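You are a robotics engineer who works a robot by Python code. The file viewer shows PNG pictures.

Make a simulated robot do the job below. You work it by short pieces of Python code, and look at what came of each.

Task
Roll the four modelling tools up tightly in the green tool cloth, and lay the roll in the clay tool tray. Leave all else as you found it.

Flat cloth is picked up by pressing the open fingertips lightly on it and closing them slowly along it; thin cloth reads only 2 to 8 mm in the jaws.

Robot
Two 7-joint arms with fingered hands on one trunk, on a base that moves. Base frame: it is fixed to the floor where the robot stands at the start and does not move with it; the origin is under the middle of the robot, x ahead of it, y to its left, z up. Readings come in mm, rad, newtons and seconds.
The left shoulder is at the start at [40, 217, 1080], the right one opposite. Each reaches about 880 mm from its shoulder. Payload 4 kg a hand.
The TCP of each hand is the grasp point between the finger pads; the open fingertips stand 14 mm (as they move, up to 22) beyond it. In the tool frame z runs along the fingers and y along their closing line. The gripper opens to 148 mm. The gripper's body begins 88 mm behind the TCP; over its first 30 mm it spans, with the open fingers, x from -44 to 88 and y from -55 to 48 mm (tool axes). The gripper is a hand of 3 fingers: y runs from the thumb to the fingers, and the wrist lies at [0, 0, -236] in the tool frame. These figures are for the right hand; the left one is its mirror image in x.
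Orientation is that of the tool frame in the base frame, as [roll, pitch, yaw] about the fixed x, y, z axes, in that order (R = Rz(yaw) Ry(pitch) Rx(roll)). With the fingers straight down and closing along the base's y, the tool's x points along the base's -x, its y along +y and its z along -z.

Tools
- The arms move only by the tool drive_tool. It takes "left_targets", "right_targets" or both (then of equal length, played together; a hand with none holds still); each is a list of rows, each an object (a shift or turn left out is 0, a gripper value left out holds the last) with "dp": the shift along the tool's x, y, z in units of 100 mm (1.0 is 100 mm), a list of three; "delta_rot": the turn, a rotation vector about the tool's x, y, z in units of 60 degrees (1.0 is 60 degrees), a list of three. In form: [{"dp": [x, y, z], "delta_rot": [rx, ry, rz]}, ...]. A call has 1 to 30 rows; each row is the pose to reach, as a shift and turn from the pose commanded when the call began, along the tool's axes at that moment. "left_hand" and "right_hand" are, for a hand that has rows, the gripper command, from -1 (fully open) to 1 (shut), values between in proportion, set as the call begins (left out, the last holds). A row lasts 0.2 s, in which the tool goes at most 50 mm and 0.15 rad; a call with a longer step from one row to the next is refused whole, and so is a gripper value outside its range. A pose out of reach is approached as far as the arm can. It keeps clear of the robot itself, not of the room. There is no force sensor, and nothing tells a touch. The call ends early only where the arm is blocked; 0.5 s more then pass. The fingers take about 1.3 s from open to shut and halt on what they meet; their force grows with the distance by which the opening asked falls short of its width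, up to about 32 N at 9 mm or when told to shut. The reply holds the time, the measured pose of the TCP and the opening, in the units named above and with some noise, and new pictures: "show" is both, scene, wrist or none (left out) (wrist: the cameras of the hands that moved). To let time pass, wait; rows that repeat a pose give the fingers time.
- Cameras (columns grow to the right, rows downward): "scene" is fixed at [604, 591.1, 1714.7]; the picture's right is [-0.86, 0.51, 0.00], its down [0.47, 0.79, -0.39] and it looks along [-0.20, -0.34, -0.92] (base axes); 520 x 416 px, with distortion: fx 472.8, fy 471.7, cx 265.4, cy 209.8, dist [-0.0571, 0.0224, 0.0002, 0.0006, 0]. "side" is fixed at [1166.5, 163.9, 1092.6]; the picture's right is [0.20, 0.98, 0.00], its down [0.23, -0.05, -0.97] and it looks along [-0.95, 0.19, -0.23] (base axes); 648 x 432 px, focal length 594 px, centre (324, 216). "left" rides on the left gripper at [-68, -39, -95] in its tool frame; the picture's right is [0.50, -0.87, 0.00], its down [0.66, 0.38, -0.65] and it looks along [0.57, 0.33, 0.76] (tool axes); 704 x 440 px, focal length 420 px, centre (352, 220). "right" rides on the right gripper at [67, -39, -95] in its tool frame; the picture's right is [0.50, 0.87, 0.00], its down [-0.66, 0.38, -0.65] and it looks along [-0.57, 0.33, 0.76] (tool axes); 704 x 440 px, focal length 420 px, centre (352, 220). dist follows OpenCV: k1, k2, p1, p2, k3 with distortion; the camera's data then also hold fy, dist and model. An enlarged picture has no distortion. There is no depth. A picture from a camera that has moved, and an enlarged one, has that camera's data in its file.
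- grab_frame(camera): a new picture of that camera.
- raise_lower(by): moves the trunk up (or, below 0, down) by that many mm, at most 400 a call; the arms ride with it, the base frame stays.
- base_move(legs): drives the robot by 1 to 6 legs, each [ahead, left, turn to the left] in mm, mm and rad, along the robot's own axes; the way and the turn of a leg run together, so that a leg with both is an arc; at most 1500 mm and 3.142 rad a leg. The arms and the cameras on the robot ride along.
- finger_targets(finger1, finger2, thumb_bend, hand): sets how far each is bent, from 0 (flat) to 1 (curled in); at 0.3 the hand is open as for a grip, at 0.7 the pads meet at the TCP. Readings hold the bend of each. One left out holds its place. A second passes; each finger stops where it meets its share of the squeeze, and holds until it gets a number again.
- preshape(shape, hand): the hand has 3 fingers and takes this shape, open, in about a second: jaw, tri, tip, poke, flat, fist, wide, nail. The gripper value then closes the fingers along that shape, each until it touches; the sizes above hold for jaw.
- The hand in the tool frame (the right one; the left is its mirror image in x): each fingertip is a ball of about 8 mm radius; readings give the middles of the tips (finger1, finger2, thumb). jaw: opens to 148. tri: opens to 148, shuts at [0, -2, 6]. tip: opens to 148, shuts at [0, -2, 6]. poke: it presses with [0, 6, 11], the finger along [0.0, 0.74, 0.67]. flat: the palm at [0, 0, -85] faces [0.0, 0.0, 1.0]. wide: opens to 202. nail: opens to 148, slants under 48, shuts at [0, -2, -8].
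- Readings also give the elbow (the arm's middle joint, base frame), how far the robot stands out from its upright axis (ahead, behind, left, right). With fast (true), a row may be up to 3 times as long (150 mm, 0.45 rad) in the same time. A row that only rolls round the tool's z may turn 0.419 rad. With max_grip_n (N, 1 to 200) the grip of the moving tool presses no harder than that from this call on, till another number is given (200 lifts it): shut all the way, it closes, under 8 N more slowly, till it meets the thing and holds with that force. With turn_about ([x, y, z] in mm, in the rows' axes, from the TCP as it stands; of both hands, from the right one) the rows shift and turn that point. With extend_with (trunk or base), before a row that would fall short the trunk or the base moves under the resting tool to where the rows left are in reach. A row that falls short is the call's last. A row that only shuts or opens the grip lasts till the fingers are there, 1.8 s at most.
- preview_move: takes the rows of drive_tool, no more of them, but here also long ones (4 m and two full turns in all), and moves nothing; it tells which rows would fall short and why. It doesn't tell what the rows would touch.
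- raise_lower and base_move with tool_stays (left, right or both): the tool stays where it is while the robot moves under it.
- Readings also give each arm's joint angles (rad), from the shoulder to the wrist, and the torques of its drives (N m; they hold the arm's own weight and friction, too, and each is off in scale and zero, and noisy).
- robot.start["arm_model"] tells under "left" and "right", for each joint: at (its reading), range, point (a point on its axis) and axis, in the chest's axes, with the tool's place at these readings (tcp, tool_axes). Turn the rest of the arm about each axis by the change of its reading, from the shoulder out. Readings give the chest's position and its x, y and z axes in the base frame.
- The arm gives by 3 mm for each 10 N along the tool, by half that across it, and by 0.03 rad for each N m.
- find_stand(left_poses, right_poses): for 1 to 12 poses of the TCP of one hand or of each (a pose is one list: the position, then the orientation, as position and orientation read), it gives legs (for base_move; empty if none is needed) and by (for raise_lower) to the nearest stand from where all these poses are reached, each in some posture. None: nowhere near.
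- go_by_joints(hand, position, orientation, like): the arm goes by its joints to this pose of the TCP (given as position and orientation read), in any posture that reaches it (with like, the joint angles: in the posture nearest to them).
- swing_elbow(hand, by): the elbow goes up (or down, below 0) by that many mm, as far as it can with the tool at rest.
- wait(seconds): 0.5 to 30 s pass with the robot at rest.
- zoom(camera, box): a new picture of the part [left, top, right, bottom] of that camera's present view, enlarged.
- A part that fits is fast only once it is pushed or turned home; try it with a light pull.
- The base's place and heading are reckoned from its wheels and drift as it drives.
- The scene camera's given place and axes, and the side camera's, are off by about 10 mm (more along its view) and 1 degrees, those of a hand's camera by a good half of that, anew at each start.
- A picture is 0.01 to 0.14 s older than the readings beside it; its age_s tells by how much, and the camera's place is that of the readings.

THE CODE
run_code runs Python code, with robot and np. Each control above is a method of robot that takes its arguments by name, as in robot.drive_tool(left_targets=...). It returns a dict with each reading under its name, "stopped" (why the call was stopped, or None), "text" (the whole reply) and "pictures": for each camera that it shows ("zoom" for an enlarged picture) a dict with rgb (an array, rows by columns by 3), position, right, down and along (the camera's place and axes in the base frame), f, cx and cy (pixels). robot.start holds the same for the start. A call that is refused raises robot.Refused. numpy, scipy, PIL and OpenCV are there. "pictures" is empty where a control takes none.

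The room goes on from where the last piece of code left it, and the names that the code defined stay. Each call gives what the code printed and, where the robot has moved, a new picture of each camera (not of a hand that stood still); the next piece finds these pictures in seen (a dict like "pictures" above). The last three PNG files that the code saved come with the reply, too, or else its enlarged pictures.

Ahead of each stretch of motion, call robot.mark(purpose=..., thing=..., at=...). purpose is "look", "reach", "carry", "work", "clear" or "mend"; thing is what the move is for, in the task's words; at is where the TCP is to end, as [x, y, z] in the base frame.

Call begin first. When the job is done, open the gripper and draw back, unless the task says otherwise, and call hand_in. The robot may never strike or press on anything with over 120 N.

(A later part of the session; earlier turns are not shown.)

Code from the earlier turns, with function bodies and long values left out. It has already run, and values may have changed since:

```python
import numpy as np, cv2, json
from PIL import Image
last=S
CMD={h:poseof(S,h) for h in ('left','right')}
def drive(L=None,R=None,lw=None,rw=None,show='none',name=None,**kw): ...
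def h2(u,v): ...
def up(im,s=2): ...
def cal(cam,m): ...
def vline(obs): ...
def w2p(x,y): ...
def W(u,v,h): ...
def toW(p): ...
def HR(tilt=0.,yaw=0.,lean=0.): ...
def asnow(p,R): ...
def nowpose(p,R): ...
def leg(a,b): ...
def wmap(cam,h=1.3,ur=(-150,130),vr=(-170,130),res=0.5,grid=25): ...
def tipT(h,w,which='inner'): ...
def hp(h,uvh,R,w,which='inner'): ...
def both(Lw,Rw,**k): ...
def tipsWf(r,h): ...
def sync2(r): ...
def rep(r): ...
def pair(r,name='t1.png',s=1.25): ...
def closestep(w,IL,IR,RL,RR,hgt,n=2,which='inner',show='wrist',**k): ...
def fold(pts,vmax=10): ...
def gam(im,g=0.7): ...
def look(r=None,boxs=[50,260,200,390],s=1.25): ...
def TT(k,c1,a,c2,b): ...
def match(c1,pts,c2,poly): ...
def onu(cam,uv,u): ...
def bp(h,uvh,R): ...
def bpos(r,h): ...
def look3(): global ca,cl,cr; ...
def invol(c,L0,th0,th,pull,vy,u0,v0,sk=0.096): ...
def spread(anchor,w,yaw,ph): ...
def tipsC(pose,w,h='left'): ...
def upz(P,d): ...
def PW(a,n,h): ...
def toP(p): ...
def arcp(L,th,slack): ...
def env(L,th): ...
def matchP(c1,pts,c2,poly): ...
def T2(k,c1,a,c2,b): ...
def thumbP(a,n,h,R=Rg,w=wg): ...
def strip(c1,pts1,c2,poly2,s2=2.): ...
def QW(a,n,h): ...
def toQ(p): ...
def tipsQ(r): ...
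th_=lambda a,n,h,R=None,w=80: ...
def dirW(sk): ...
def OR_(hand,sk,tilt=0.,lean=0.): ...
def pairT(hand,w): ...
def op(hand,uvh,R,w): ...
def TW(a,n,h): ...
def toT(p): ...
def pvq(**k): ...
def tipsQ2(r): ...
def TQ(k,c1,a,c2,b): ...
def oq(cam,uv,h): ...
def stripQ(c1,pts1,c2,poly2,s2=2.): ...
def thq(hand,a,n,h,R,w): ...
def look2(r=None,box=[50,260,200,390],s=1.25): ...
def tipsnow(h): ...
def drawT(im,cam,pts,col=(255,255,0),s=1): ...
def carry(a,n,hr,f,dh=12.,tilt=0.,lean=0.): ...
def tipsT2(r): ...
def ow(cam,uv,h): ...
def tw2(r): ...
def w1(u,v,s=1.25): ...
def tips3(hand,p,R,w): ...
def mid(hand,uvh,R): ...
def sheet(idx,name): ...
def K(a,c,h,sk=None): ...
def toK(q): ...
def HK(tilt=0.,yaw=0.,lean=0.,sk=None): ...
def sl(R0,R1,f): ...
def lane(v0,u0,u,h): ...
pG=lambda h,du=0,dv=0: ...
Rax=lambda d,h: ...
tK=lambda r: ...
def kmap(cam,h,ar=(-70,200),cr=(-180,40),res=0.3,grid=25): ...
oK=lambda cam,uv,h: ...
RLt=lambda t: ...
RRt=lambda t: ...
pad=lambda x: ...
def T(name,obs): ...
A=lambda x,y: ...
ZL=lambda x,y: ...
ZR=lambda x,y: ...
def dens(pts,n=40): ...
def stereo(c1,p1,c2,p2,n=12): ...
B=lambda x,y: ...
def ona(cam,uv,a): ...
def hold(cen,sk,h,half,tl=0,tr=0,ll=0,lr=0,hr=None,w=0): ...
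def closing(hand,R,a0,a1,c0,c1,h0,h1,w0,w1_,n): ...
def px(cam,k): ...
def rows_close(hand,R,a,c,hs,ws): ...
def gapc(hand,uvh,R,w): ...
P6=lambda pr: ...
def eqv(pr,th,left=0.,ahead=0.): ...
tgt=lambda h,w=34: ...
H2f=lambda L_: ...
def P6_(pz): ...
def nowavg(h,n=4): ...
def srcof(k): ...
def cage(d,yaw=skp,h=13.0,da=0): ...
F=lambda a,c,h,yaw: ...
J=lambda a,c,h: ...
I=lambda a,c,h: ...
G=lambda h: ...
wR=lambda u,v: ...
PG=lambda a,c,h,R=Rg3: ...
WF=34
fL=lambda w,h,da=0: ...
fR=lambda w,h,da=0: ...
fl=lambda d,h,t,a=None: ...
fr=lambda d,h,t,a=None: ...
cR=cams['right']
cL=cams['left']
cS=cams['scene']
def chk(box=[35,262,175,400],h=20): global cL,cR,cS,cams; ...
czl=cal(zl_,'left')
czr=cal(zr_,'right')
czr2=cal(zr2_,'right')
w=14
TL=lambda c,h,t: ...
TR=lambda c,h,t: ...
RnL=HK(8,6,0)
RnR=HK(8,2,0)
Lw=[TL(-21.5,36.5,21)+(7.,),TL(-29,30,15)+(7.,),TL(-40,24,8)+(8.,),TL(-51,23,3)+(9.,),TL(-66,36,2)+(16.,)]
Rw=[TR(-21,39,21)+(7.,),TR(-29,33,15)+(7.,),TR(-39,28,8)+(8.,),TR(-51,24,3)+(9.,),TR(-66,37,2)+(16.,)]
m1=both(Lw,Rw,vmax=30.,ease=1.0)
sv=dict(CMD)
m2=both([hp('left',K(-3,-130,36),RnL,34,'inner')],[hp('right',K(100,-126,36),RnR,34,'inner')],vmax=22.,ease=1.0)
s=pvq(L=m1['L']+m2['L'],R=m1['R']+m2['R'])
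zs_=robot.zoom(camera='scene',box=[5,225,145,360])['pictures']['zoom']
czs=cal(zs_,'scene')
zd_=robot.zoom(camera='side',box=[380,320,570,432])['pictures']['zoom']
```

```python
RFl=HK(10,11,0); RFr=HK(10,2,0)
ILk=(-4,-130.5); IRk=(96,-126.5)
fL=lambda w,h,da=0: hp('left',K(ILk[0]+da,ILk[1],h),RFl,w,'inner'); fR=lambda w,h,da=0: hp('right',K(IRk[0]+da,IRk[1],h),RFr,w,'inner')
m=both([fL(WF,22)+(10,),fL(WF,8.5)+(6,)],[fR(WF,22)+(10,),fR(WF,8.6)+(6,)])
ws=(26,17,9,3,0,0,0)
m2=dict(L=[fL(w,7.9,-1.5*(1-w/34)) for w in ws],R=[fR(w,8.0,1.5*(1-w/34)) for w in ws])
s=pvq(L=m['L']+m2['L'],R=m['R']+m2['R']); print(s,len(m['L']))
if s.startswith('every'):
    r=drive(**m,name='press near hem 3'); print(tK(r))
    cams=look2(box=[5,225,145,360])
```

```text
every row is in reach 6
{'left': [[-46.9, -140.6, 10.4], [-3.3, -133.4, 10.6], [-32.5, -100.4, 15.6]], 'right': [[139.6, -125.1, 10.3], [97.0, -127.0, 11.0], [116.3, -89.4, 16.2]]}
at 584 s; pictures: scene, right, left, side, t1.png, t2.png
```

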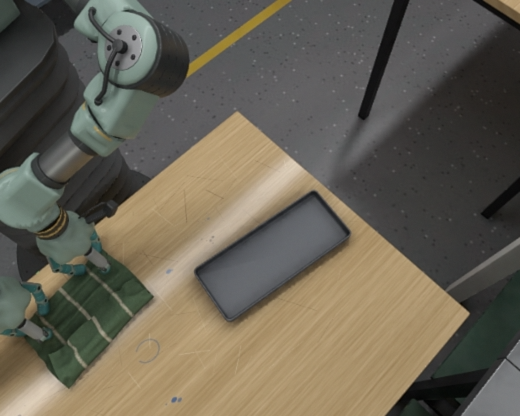

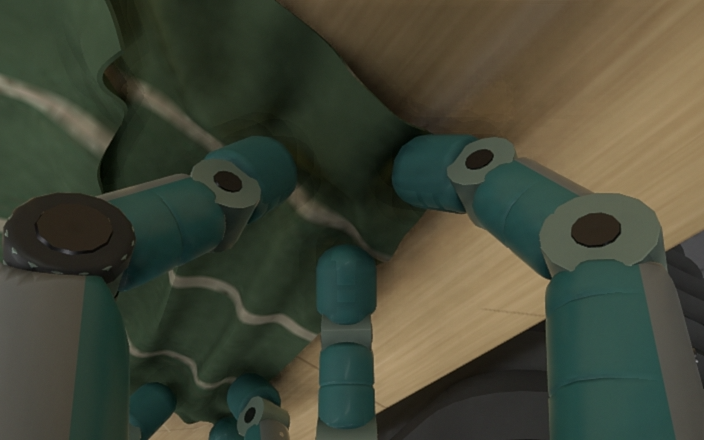

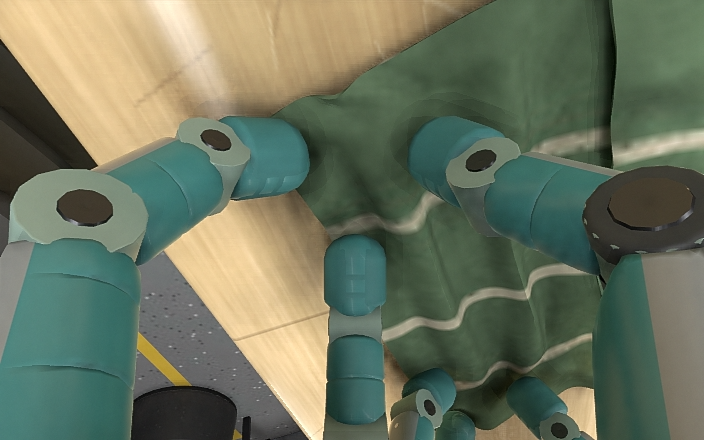

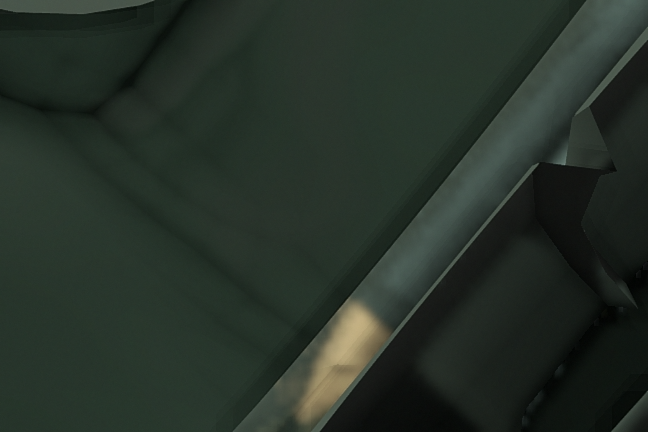

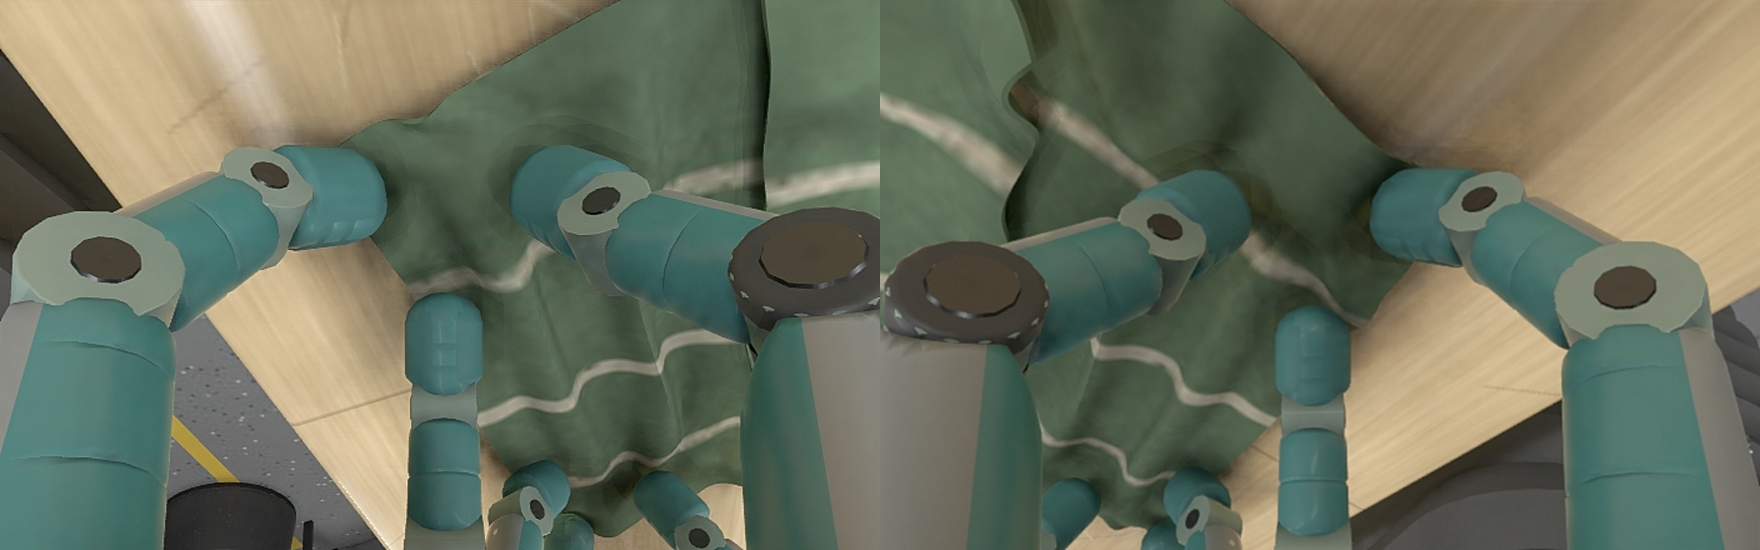

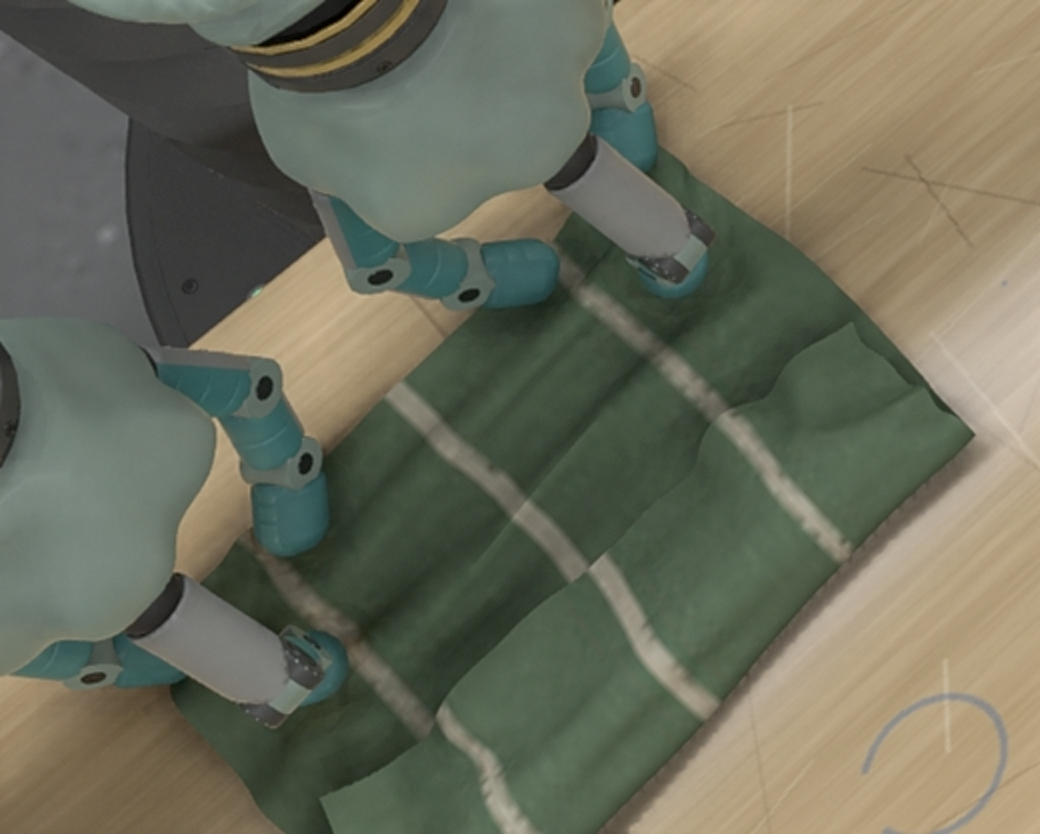

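```python
r=drive(**m2,lw=0,rw=0,max_grip_n=4,name='close near hem 3'); print(tK(r),r['left_grip_width'],r['right_grip_width'])
r=drive(L=[fL(0,9.4,-1.5),fL(0,10.7,-1.5),fL(0,10.7,-1.5)],R=[fR(0,9.6,1.5),fR(0,10.9,1.5),fR(0,10.9,1.5)],lw=0,rw=0,max_grip_n=12,name='ease near hem 3'); print(tK(r),r['left_bend'],r['right_bend'])
cams=look2(box=[15,240,155,375])
print([toK(toW(CMD[h][0]+CMD[h][1].apply([0,0,6]))).round(1) for h in ('left','right')])
```

```text
{'left': [[-21.2, -132.9, 9.8], [-4.7, -132.0, 9.2], [-14.4, -119.8, 10.6]], 'right': [[114.1, -124.7, 10.7], [97.3, -126.0, 10.1], [104.2, -112.6, 10.8]]} 0.1 0.0
{'left': [[-20.8, -132.8, 12.4], [-5.2, -132.7, 12.5], [-15.1, -121.1, 13.0]], 'right': [[114.1, -126.2, 10.6], [97.2, -127.5, 10.0], [104.8, -114.4, 11.6]]} [0.7, 0.7, 0.7] [0.69, 0.69, 0.7]
[array([ -13.1, -127.9,   11.2]), array([ 104.3, -122.3,   11.6])]
at 587 s; pictures: scene, right, left, side, t1.png, t2.png
```

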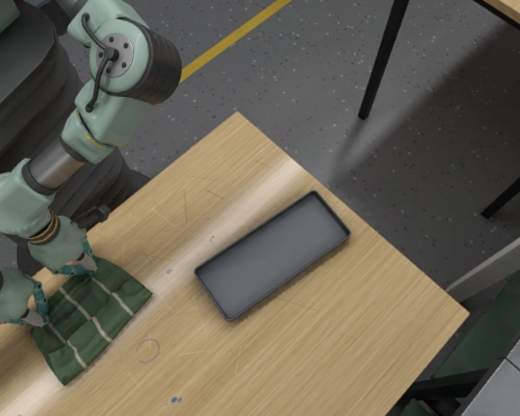

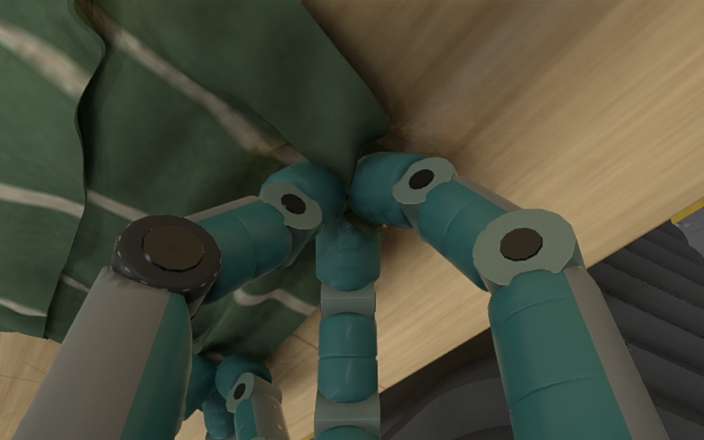

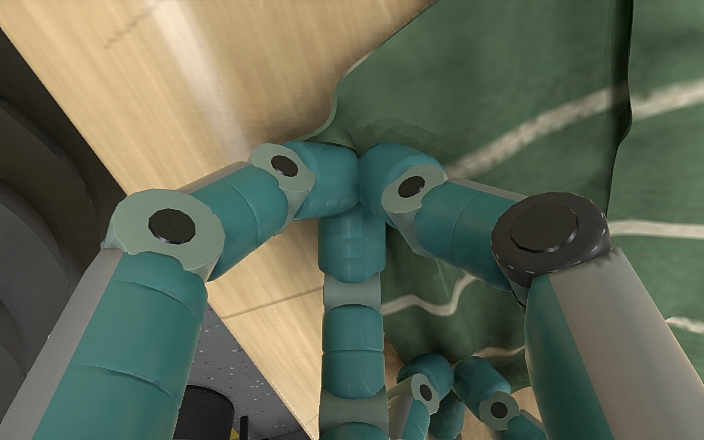

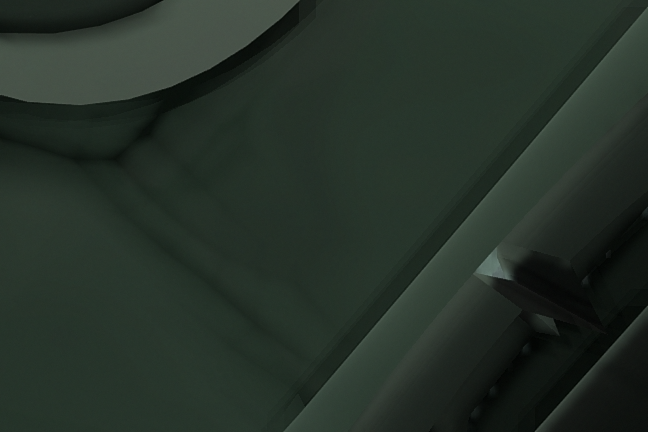

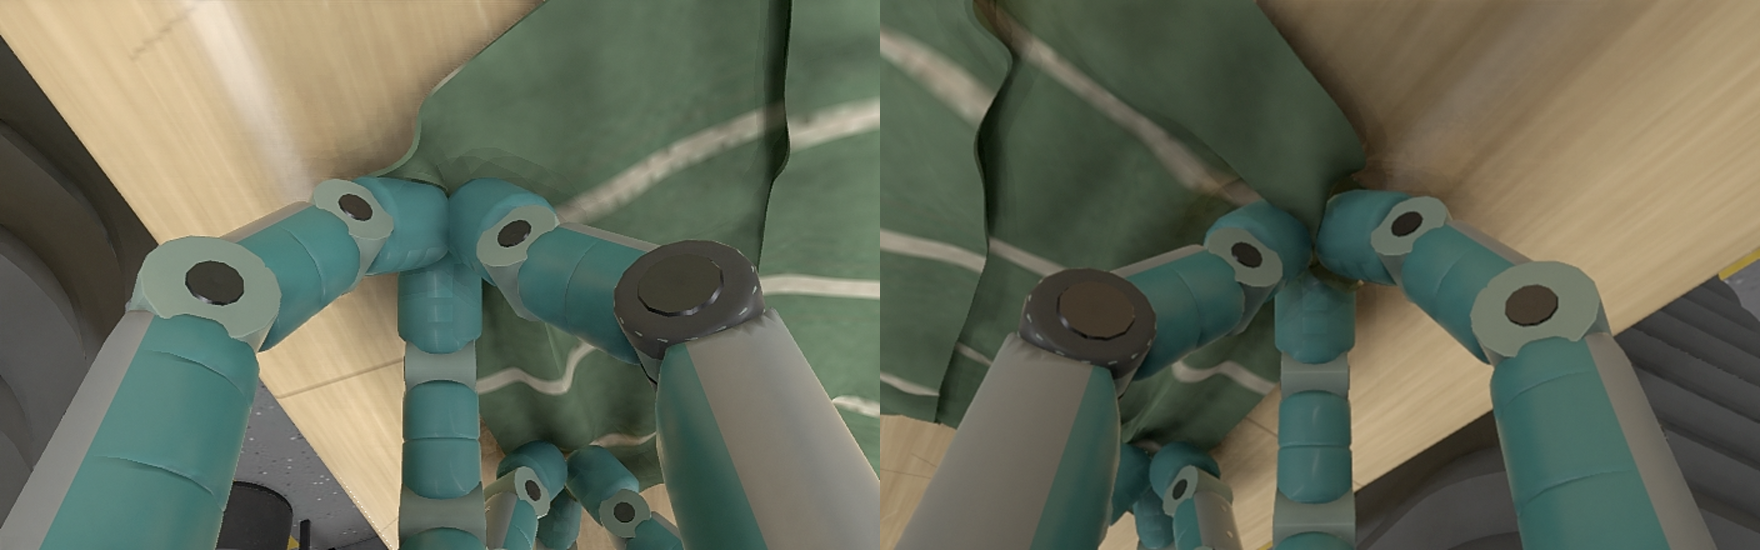

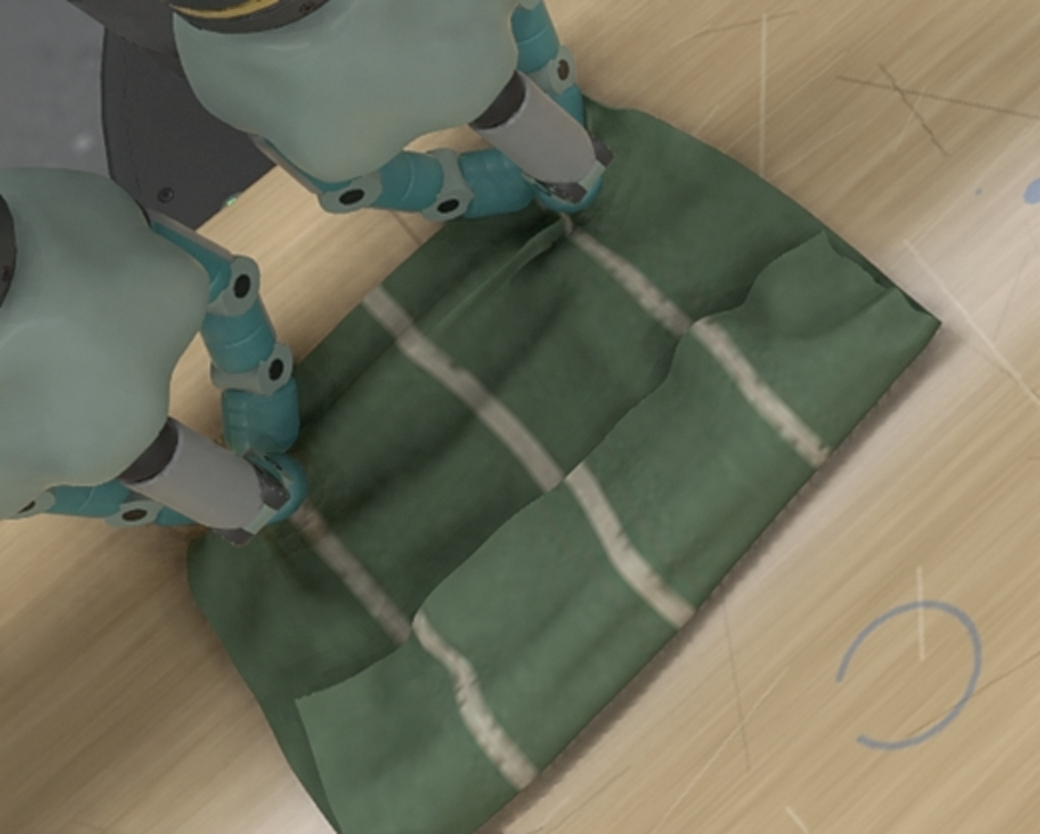

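```python
Image.fromarray(kmap(cams['scene'],14,ar=(-80,170),cr=(-140,30),res=0.2,grid=10)).save('t1.png')
cl0,cr0=-34.0,-29.5     # front tool's place under each hand
ol=lambda d,h,t,yw=None: mid('left',K(-13.5-0.03*(d+94),cl0+d,h),HK(t,(11-8*min(1,(d+94)/60)) if yw is None else yw,0))
orr=lambda d,h,t: mid('right',K(104.5-0.03*(d+94),cr0+d,h),HK(t,2,0))
Lw=[ol(-90,24,9)+(7,),ol(-79,43,6)+(11,),ol(-62,62,2)+(12,)]; Rw=[orr(-89,24,9)+(7,),orr(-78,43,6)+(11,),orr(-61,62,2)+(12,)]
mv=both(Lw,Rw); s=pvq(**mv); print(len(mv['L']),s)
if s.startswith('every'):
    robot.mark(purpose='work',thing='green tool cloth: wrap the outer layer round the tools',at=[float(x) for x in orr(50,16,-22)[0]])
    r=drive(**mv,name='lift near hem 3'); print(tK(r),r['left_bend'],r['right_bend'])
    ims=look2(box=[15,240,155,375]); cams=ims
```

```text
8 every row is in reach
{'left': [[-19.5, -98.9, 65.0], [-5.8, -100.7, 64.7], [-14.4, -88.4, 63.3]], 'right': [[115.6, -95.5, 61.9], [97.6, -97.1, 61.3], [104.5, -83.0, 60.9]]} [0.71, 0.69, 0.7] [0.69, 0.69, 0.7]
at 589 s; pictures: scene, right, left, side, t1.png, t2.png
```

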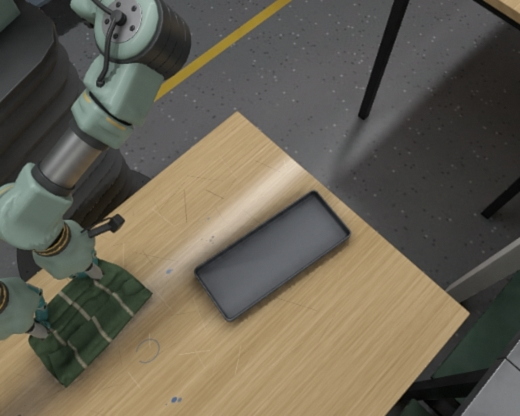

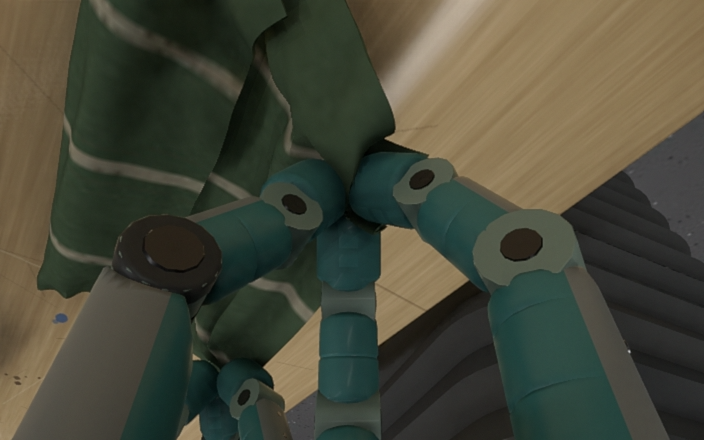

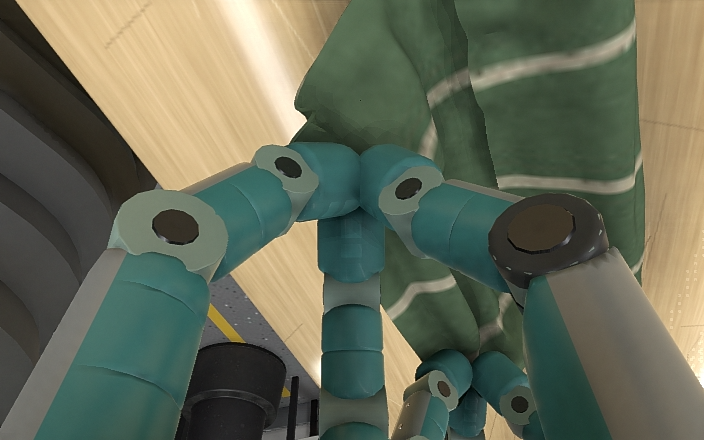

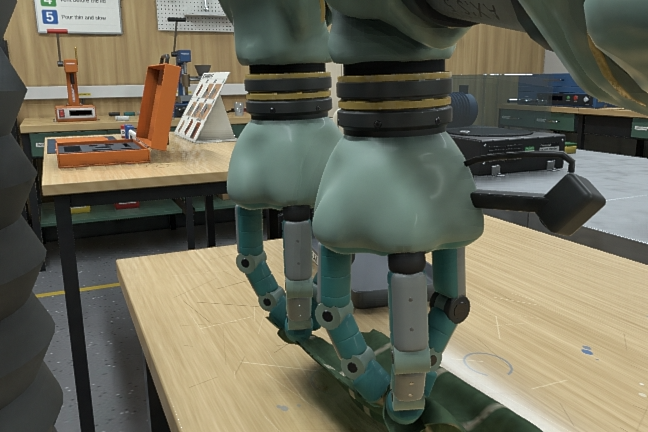

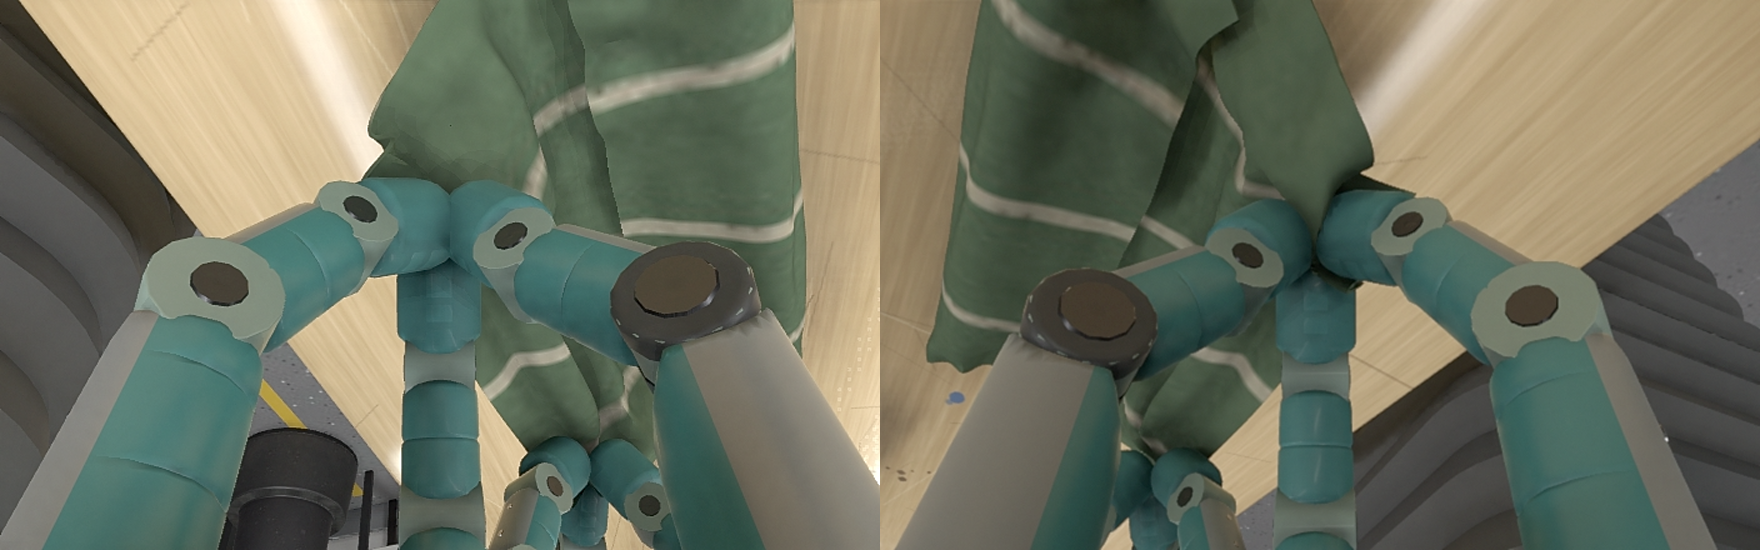

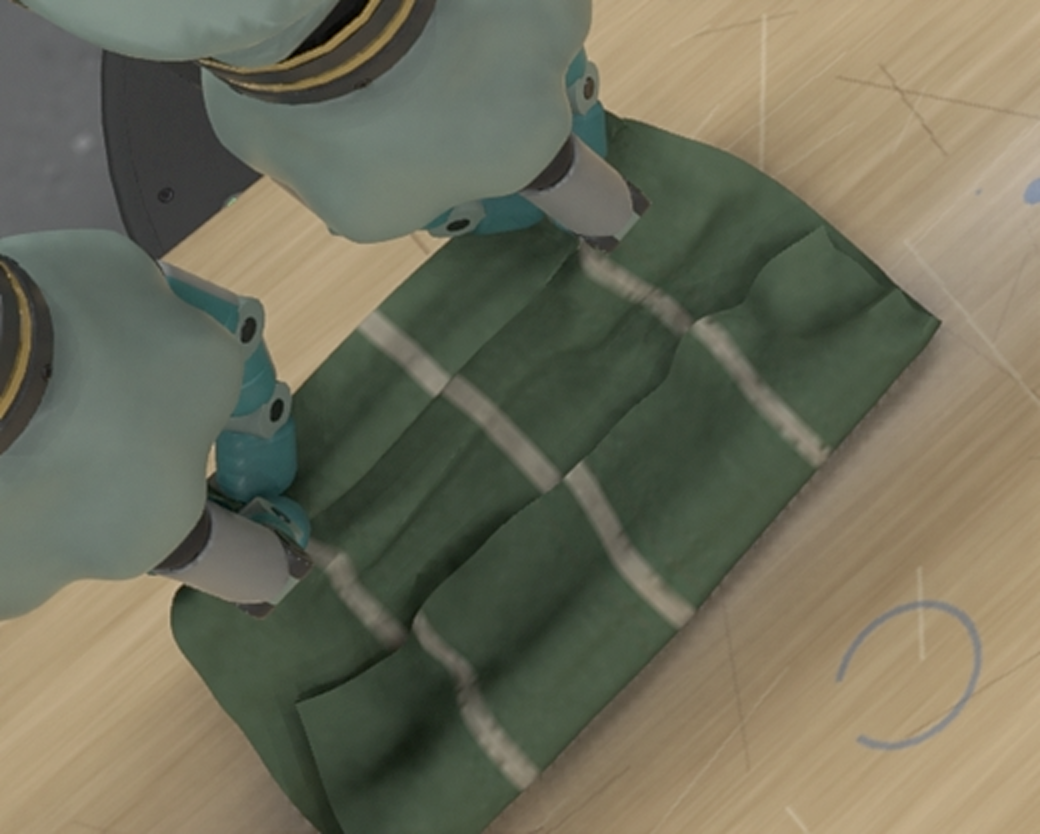

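```python
Lw=[ol(-36,81,-3),ol(-8,87,-8),ol(20,79,-13),ol(38,64,-17)]; Rw=[orr(-35,81,-3),orr(-8,87,-8),orr(20,79,-13),orr(38,64,-17)]
mv=both(Lw,Rw,vmax=13); s=pvq(**mv); print(len(mv['L']),s)
if s.startswith('every'):
    r=drive(**mv,name='outer over 3'); print(tK(r),r['left_bend'],r['right_bend'])
    chk(h=14)
```

```text
11 every row is in reach
{'left': [[-21.6, 2.4, 65.8], [-8.1, -0.2, 66.4], [-15.9, 11.5, 60.9]], 'right': [[108.9, 4.8, 65.3], [92.2, 4.2, 65.4], [98.8, 16.2, 60.5]]} [0.71, 0.69, 0.7] [0.69, 0.69, 0.7]
at 592 s; pictures: scene, right, left, side, t1.png, t2.png, t3.png
```

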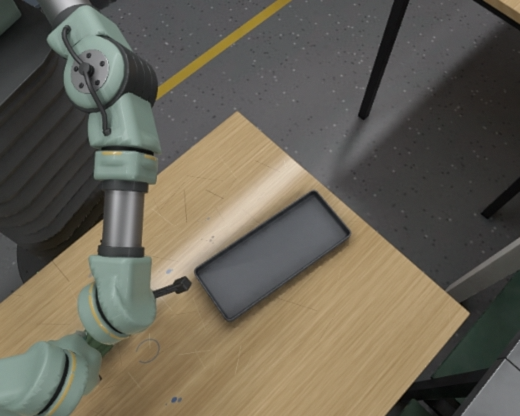

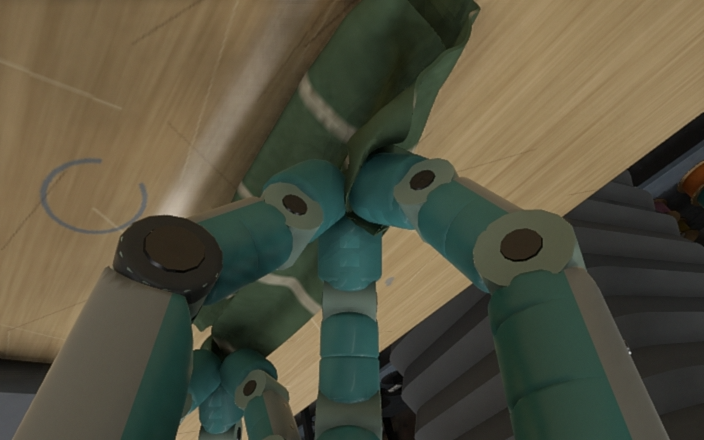

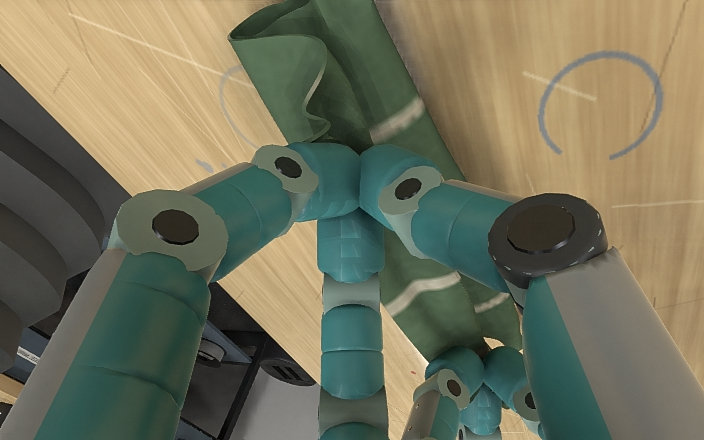

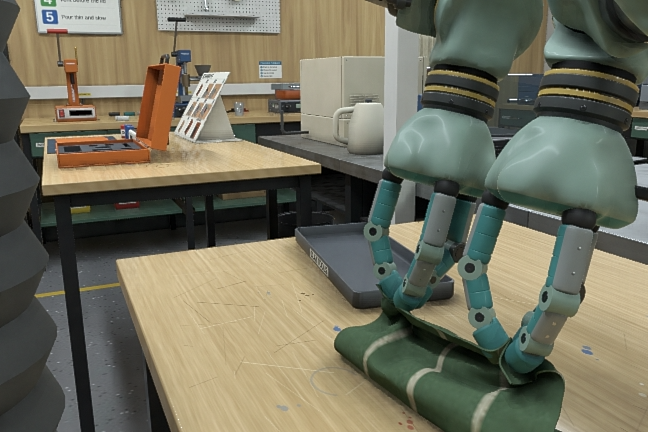

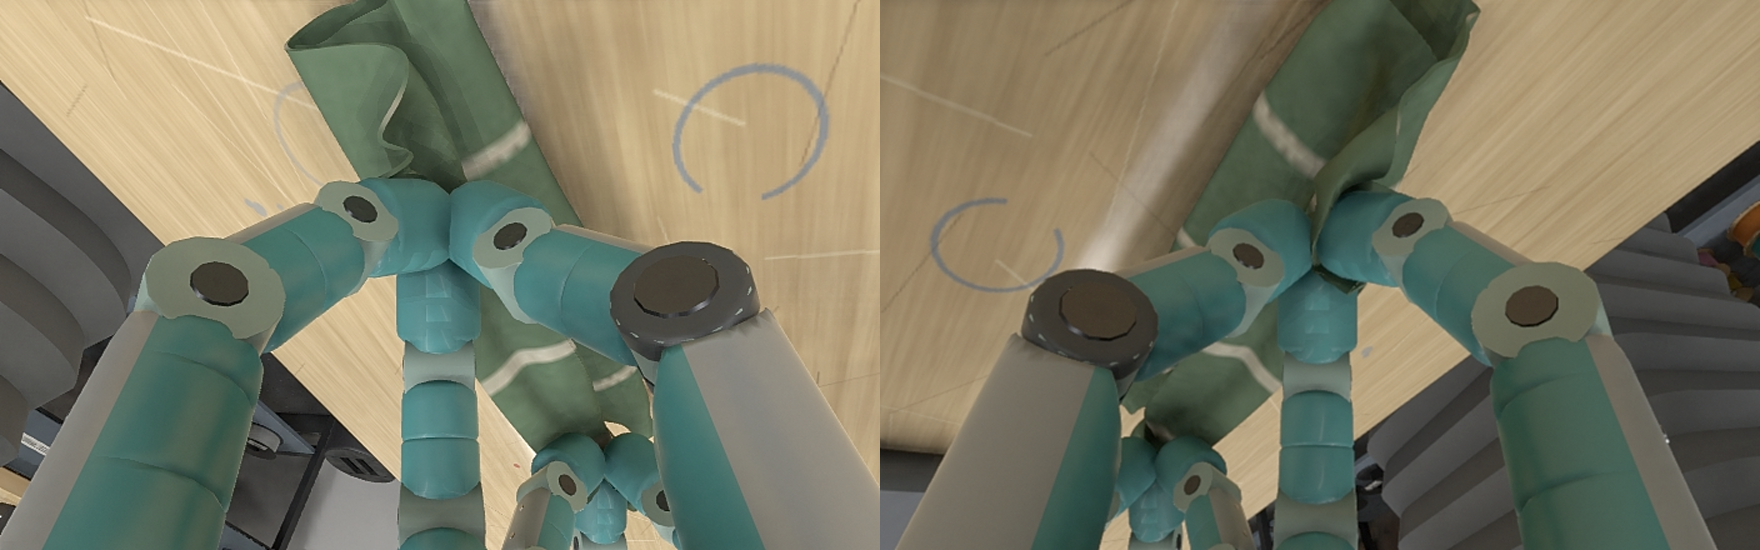

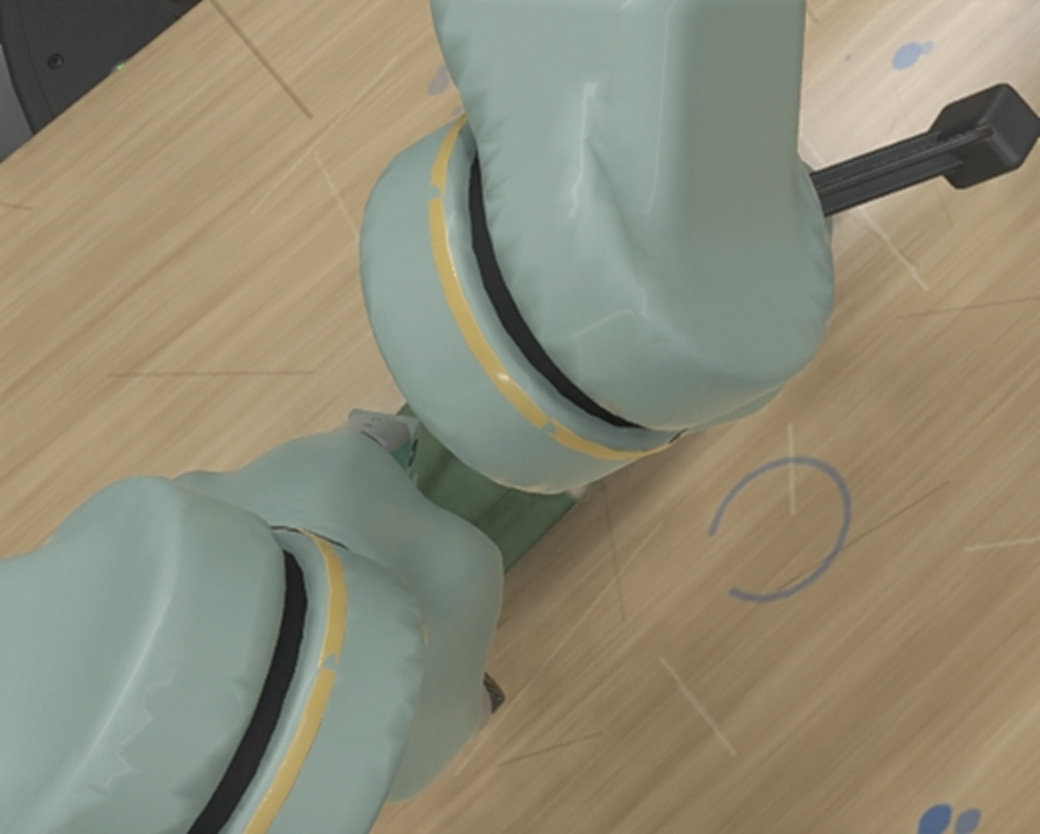

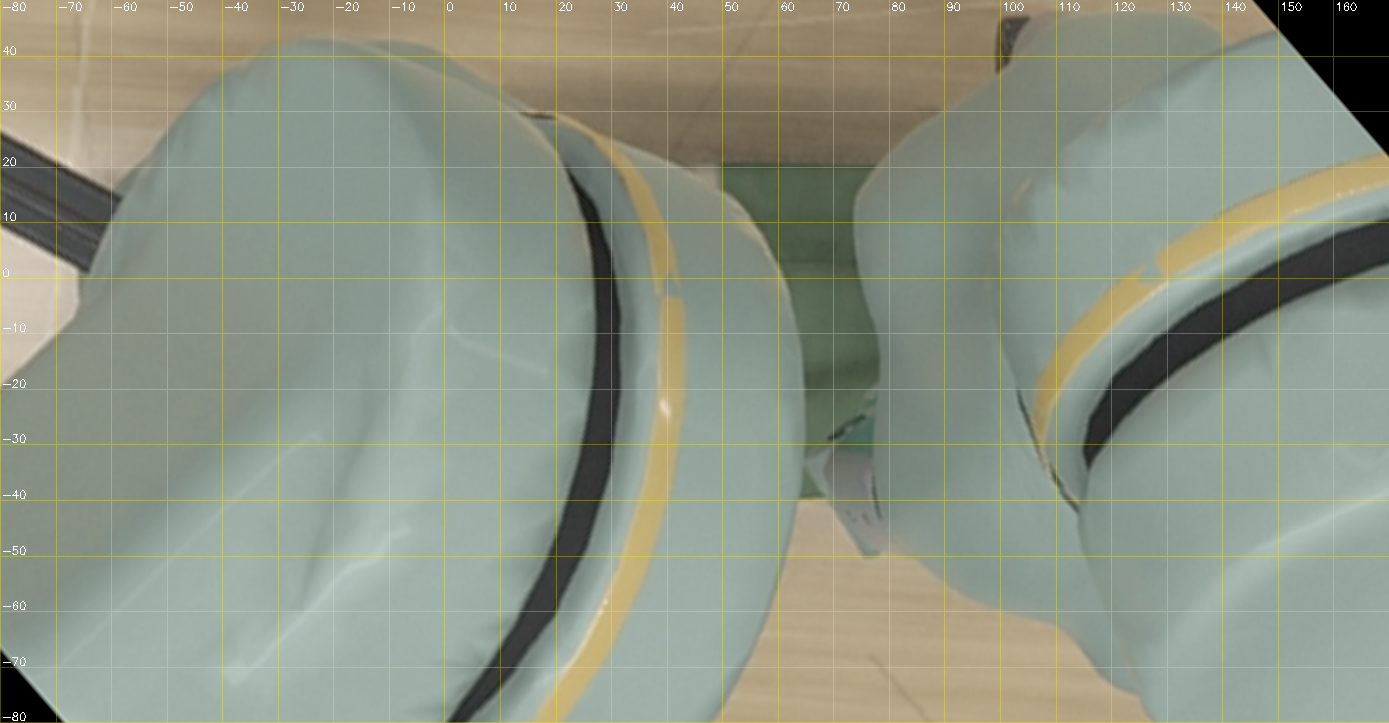

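```python
print(tK(last))
zd_=robot.zoom(camera='side',box=[325,280,575,432])['pictures']['zoom']; czd=cal(zd_,'side')
Image.fromarray(up(gam(zd_['rgb'],.65),2)).save('t1.png')
zl_=robot.zoom(camera='left',box=[200,0,480,180])['pictures']['zoom']; czl=cal(zl_,'left'); Image.fromarray(up(gam(zl_['rgb'],.6),2)).save('t2.png')
zr_=robot.zoom(camera='right',box=[220,0,520,200])['pictures']['zoom']; czr=cal(zr_,'right'); Image.fromarray(up(gam(zr_['rgb'],.5),2)).save('t3.png')
```

```text
{'left': [[-21.6, 2.4, 65.8], [-8.1, -0.2, 66.4], [-15.9, 11.5, 60.9]], 'right': [[108.9, 4.8, 65.3], [92.2, 4.2, 65.4], [98.8, 16.2, 60.5]]}
at 592 s; pictures: t1.png, t2.png, t3.png
```

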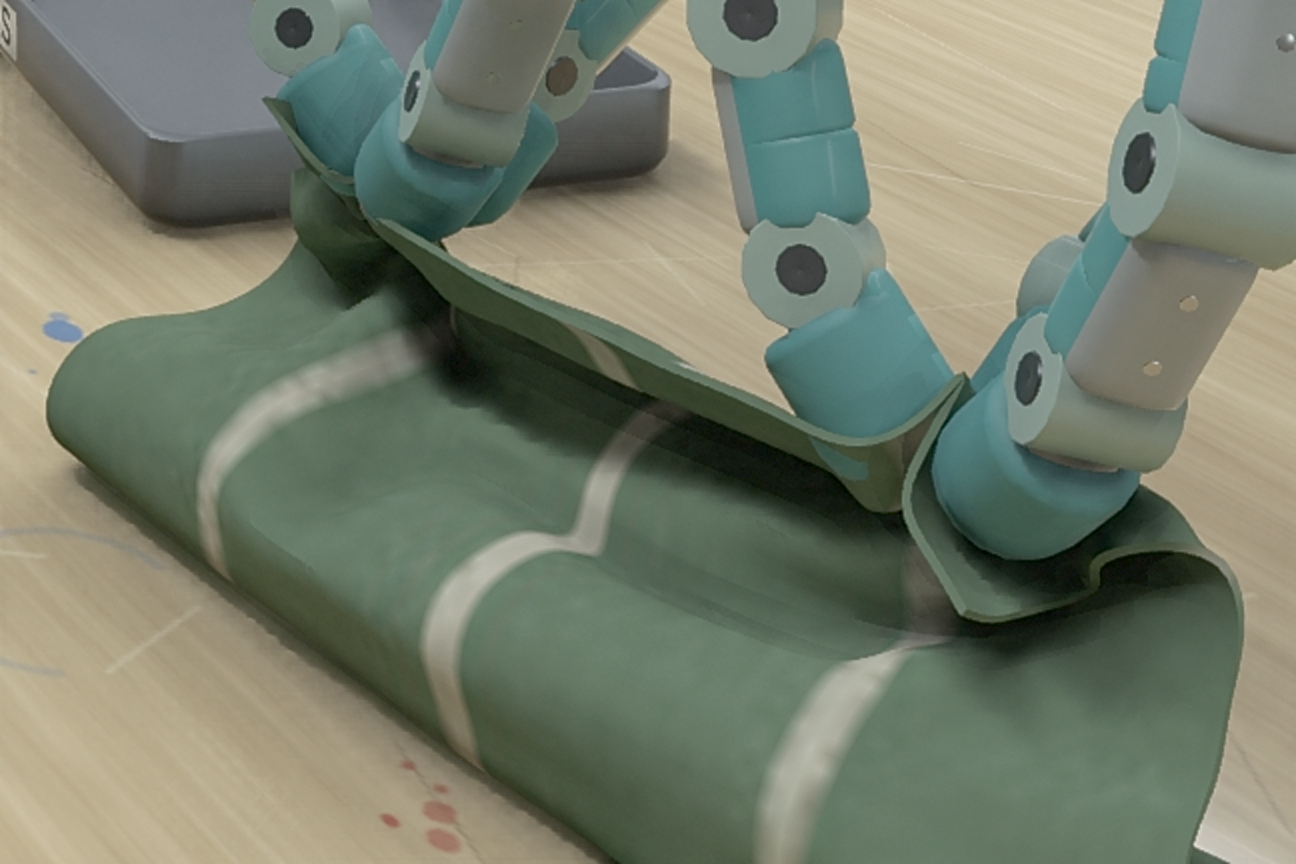

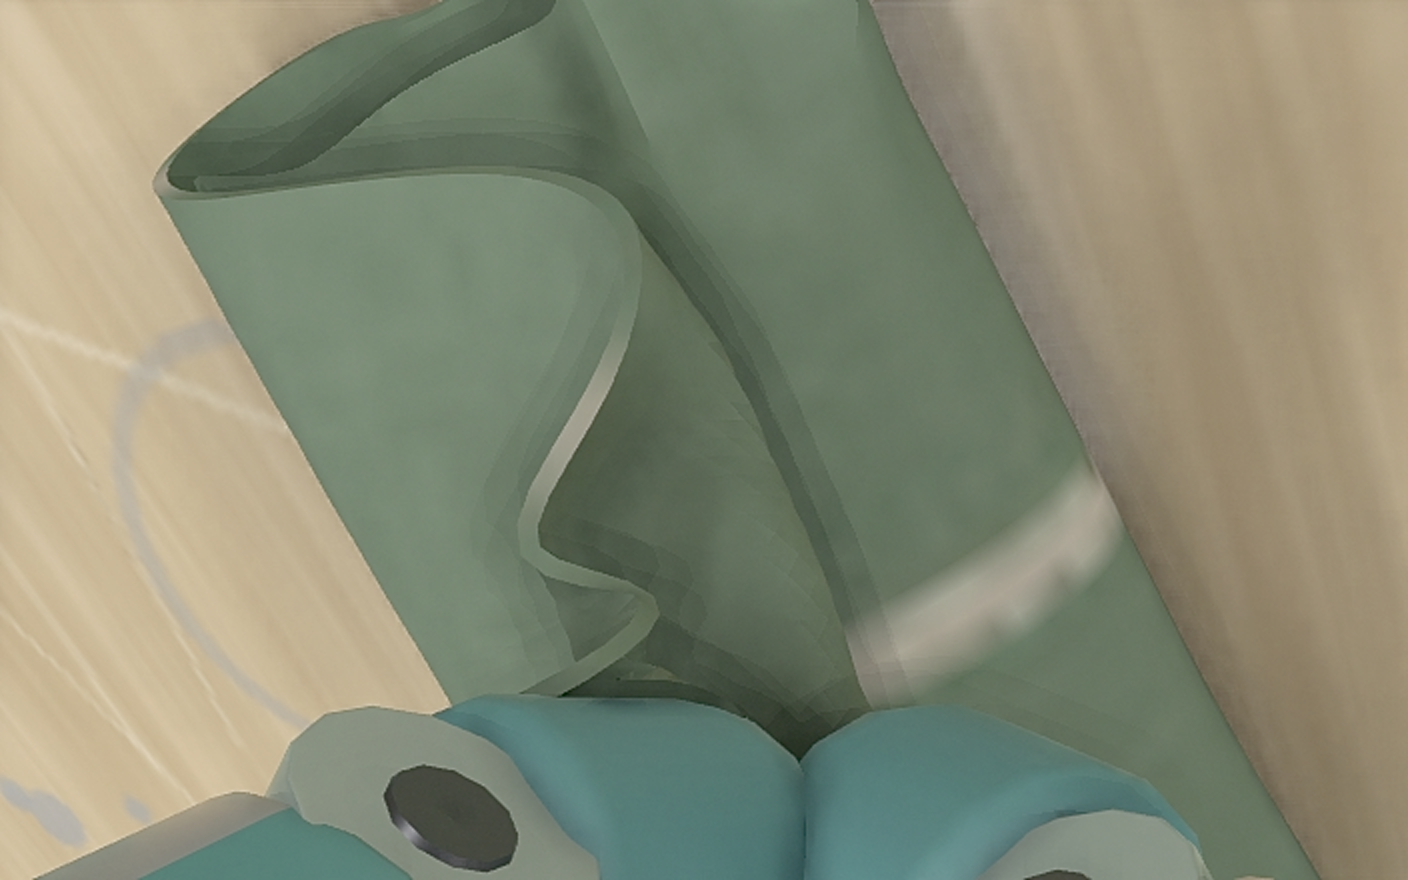

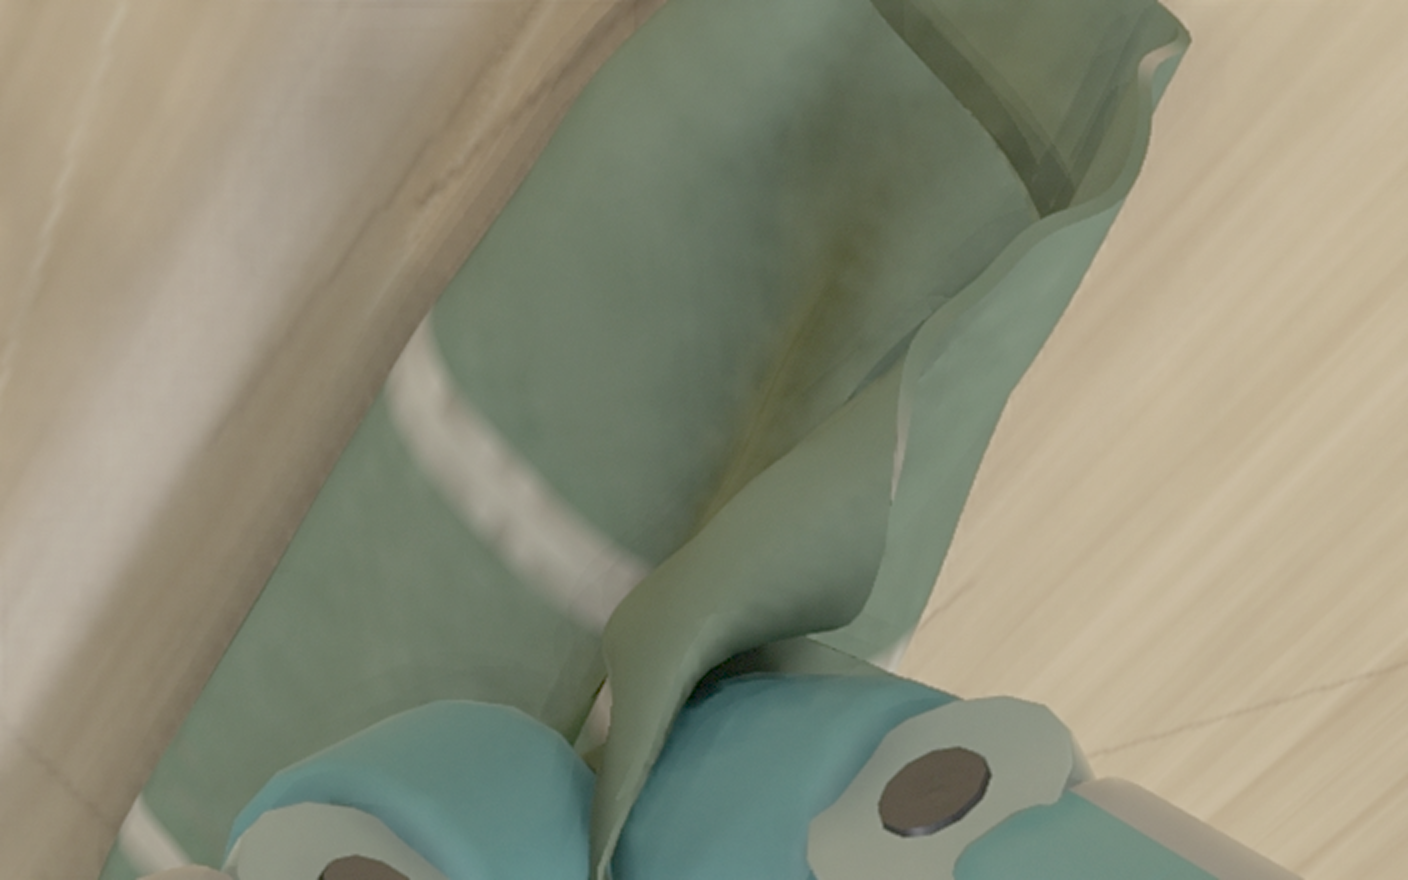

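```python
for nm,a_,pts in (('s1',-12,[(226,578),(208,500),(225,440),(290,390),(400,350),(455,320)]),('s2',46,[(472,760),(442,650),(470,570),(530,545),(585,540),(605,470),(665,410),(625,385),(575,330)]),('s3',105,[(785,860),(790,760),(840,690),(900,655),(930,620),(925,550)])):
    print(nm,[ona(czd,h2(*q),a_)[1:].tolist() for q in pts])
print('inner s1',[ona(czl,h2(*q),-11)[1:].tolist() for q in [(875,670),(1000,590),(1100,500)]])
print('inner s3',[ona(czr,h2(*q),105)[1:].tolist() for q in [(620,590),(510,510),(410,365)]])
print('back edge L',[oK(czl,h2(*q),14) for q in [(875,5),(1100,480),(1310,870)]],'R',[oK(czr,h2(*q),14) for q in [(600,70),(400,365),(130,815)]])
print('front edge L',[oK(czl,h2(*q),14) for q in [(158,190),(440,690)]],'R',[oK(czr,h2(*q),14) for q in [(1188,40),(1010,390),(900,660)]])
```

```text
s1 [[-35.1, 3.0], [-38.5, 17.3], [-35.5, 26.8], [-23.3, 32.4], [-2.1, 34.4], [8.8, 37.2]]
s2 [[-30.8, 0.4], [-36.6, 19.3], [-32.0, 30.5], [-21.5, 31.6], [-11.5, 29.7], [-8.2, 39.9], [2.5, 46.6], [-5.1, 52.3], [-14.6, 62.9]]
s3 [[-27.2, 16.5], [-27.2, 30.6], [-19.4, 38.0], [-9.4, 40.0], [-4.5, 43.5], [-6.1, 53.7]]
inner s1 [[-2.4, 24.0], [6.5, 17.8], [12.9, 9.0]]
inner s3 [[1.9, 31.8], [10.7, 26.0], [16.2, 8.5]]
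back edge L [[-50.5, 14.3, 14.0], [-15.2, 15.3, 14.0], [23.8, 18.6, 14.0]] R [[133.9, 17.2, 14.0], [107.1, 19.3, 14.0], [54.8, 20.7, 14.0]]
front edge L [[-59.6, -41.0, 14.0], [-14.7, -46.4, 14.0]] R [[157.3, -23.7, 14.0], [127.6, -31.5, 14.0], [99.2, -42.1, 14.0]]
at 592 s; pictures: none, as the robot has not moved
```

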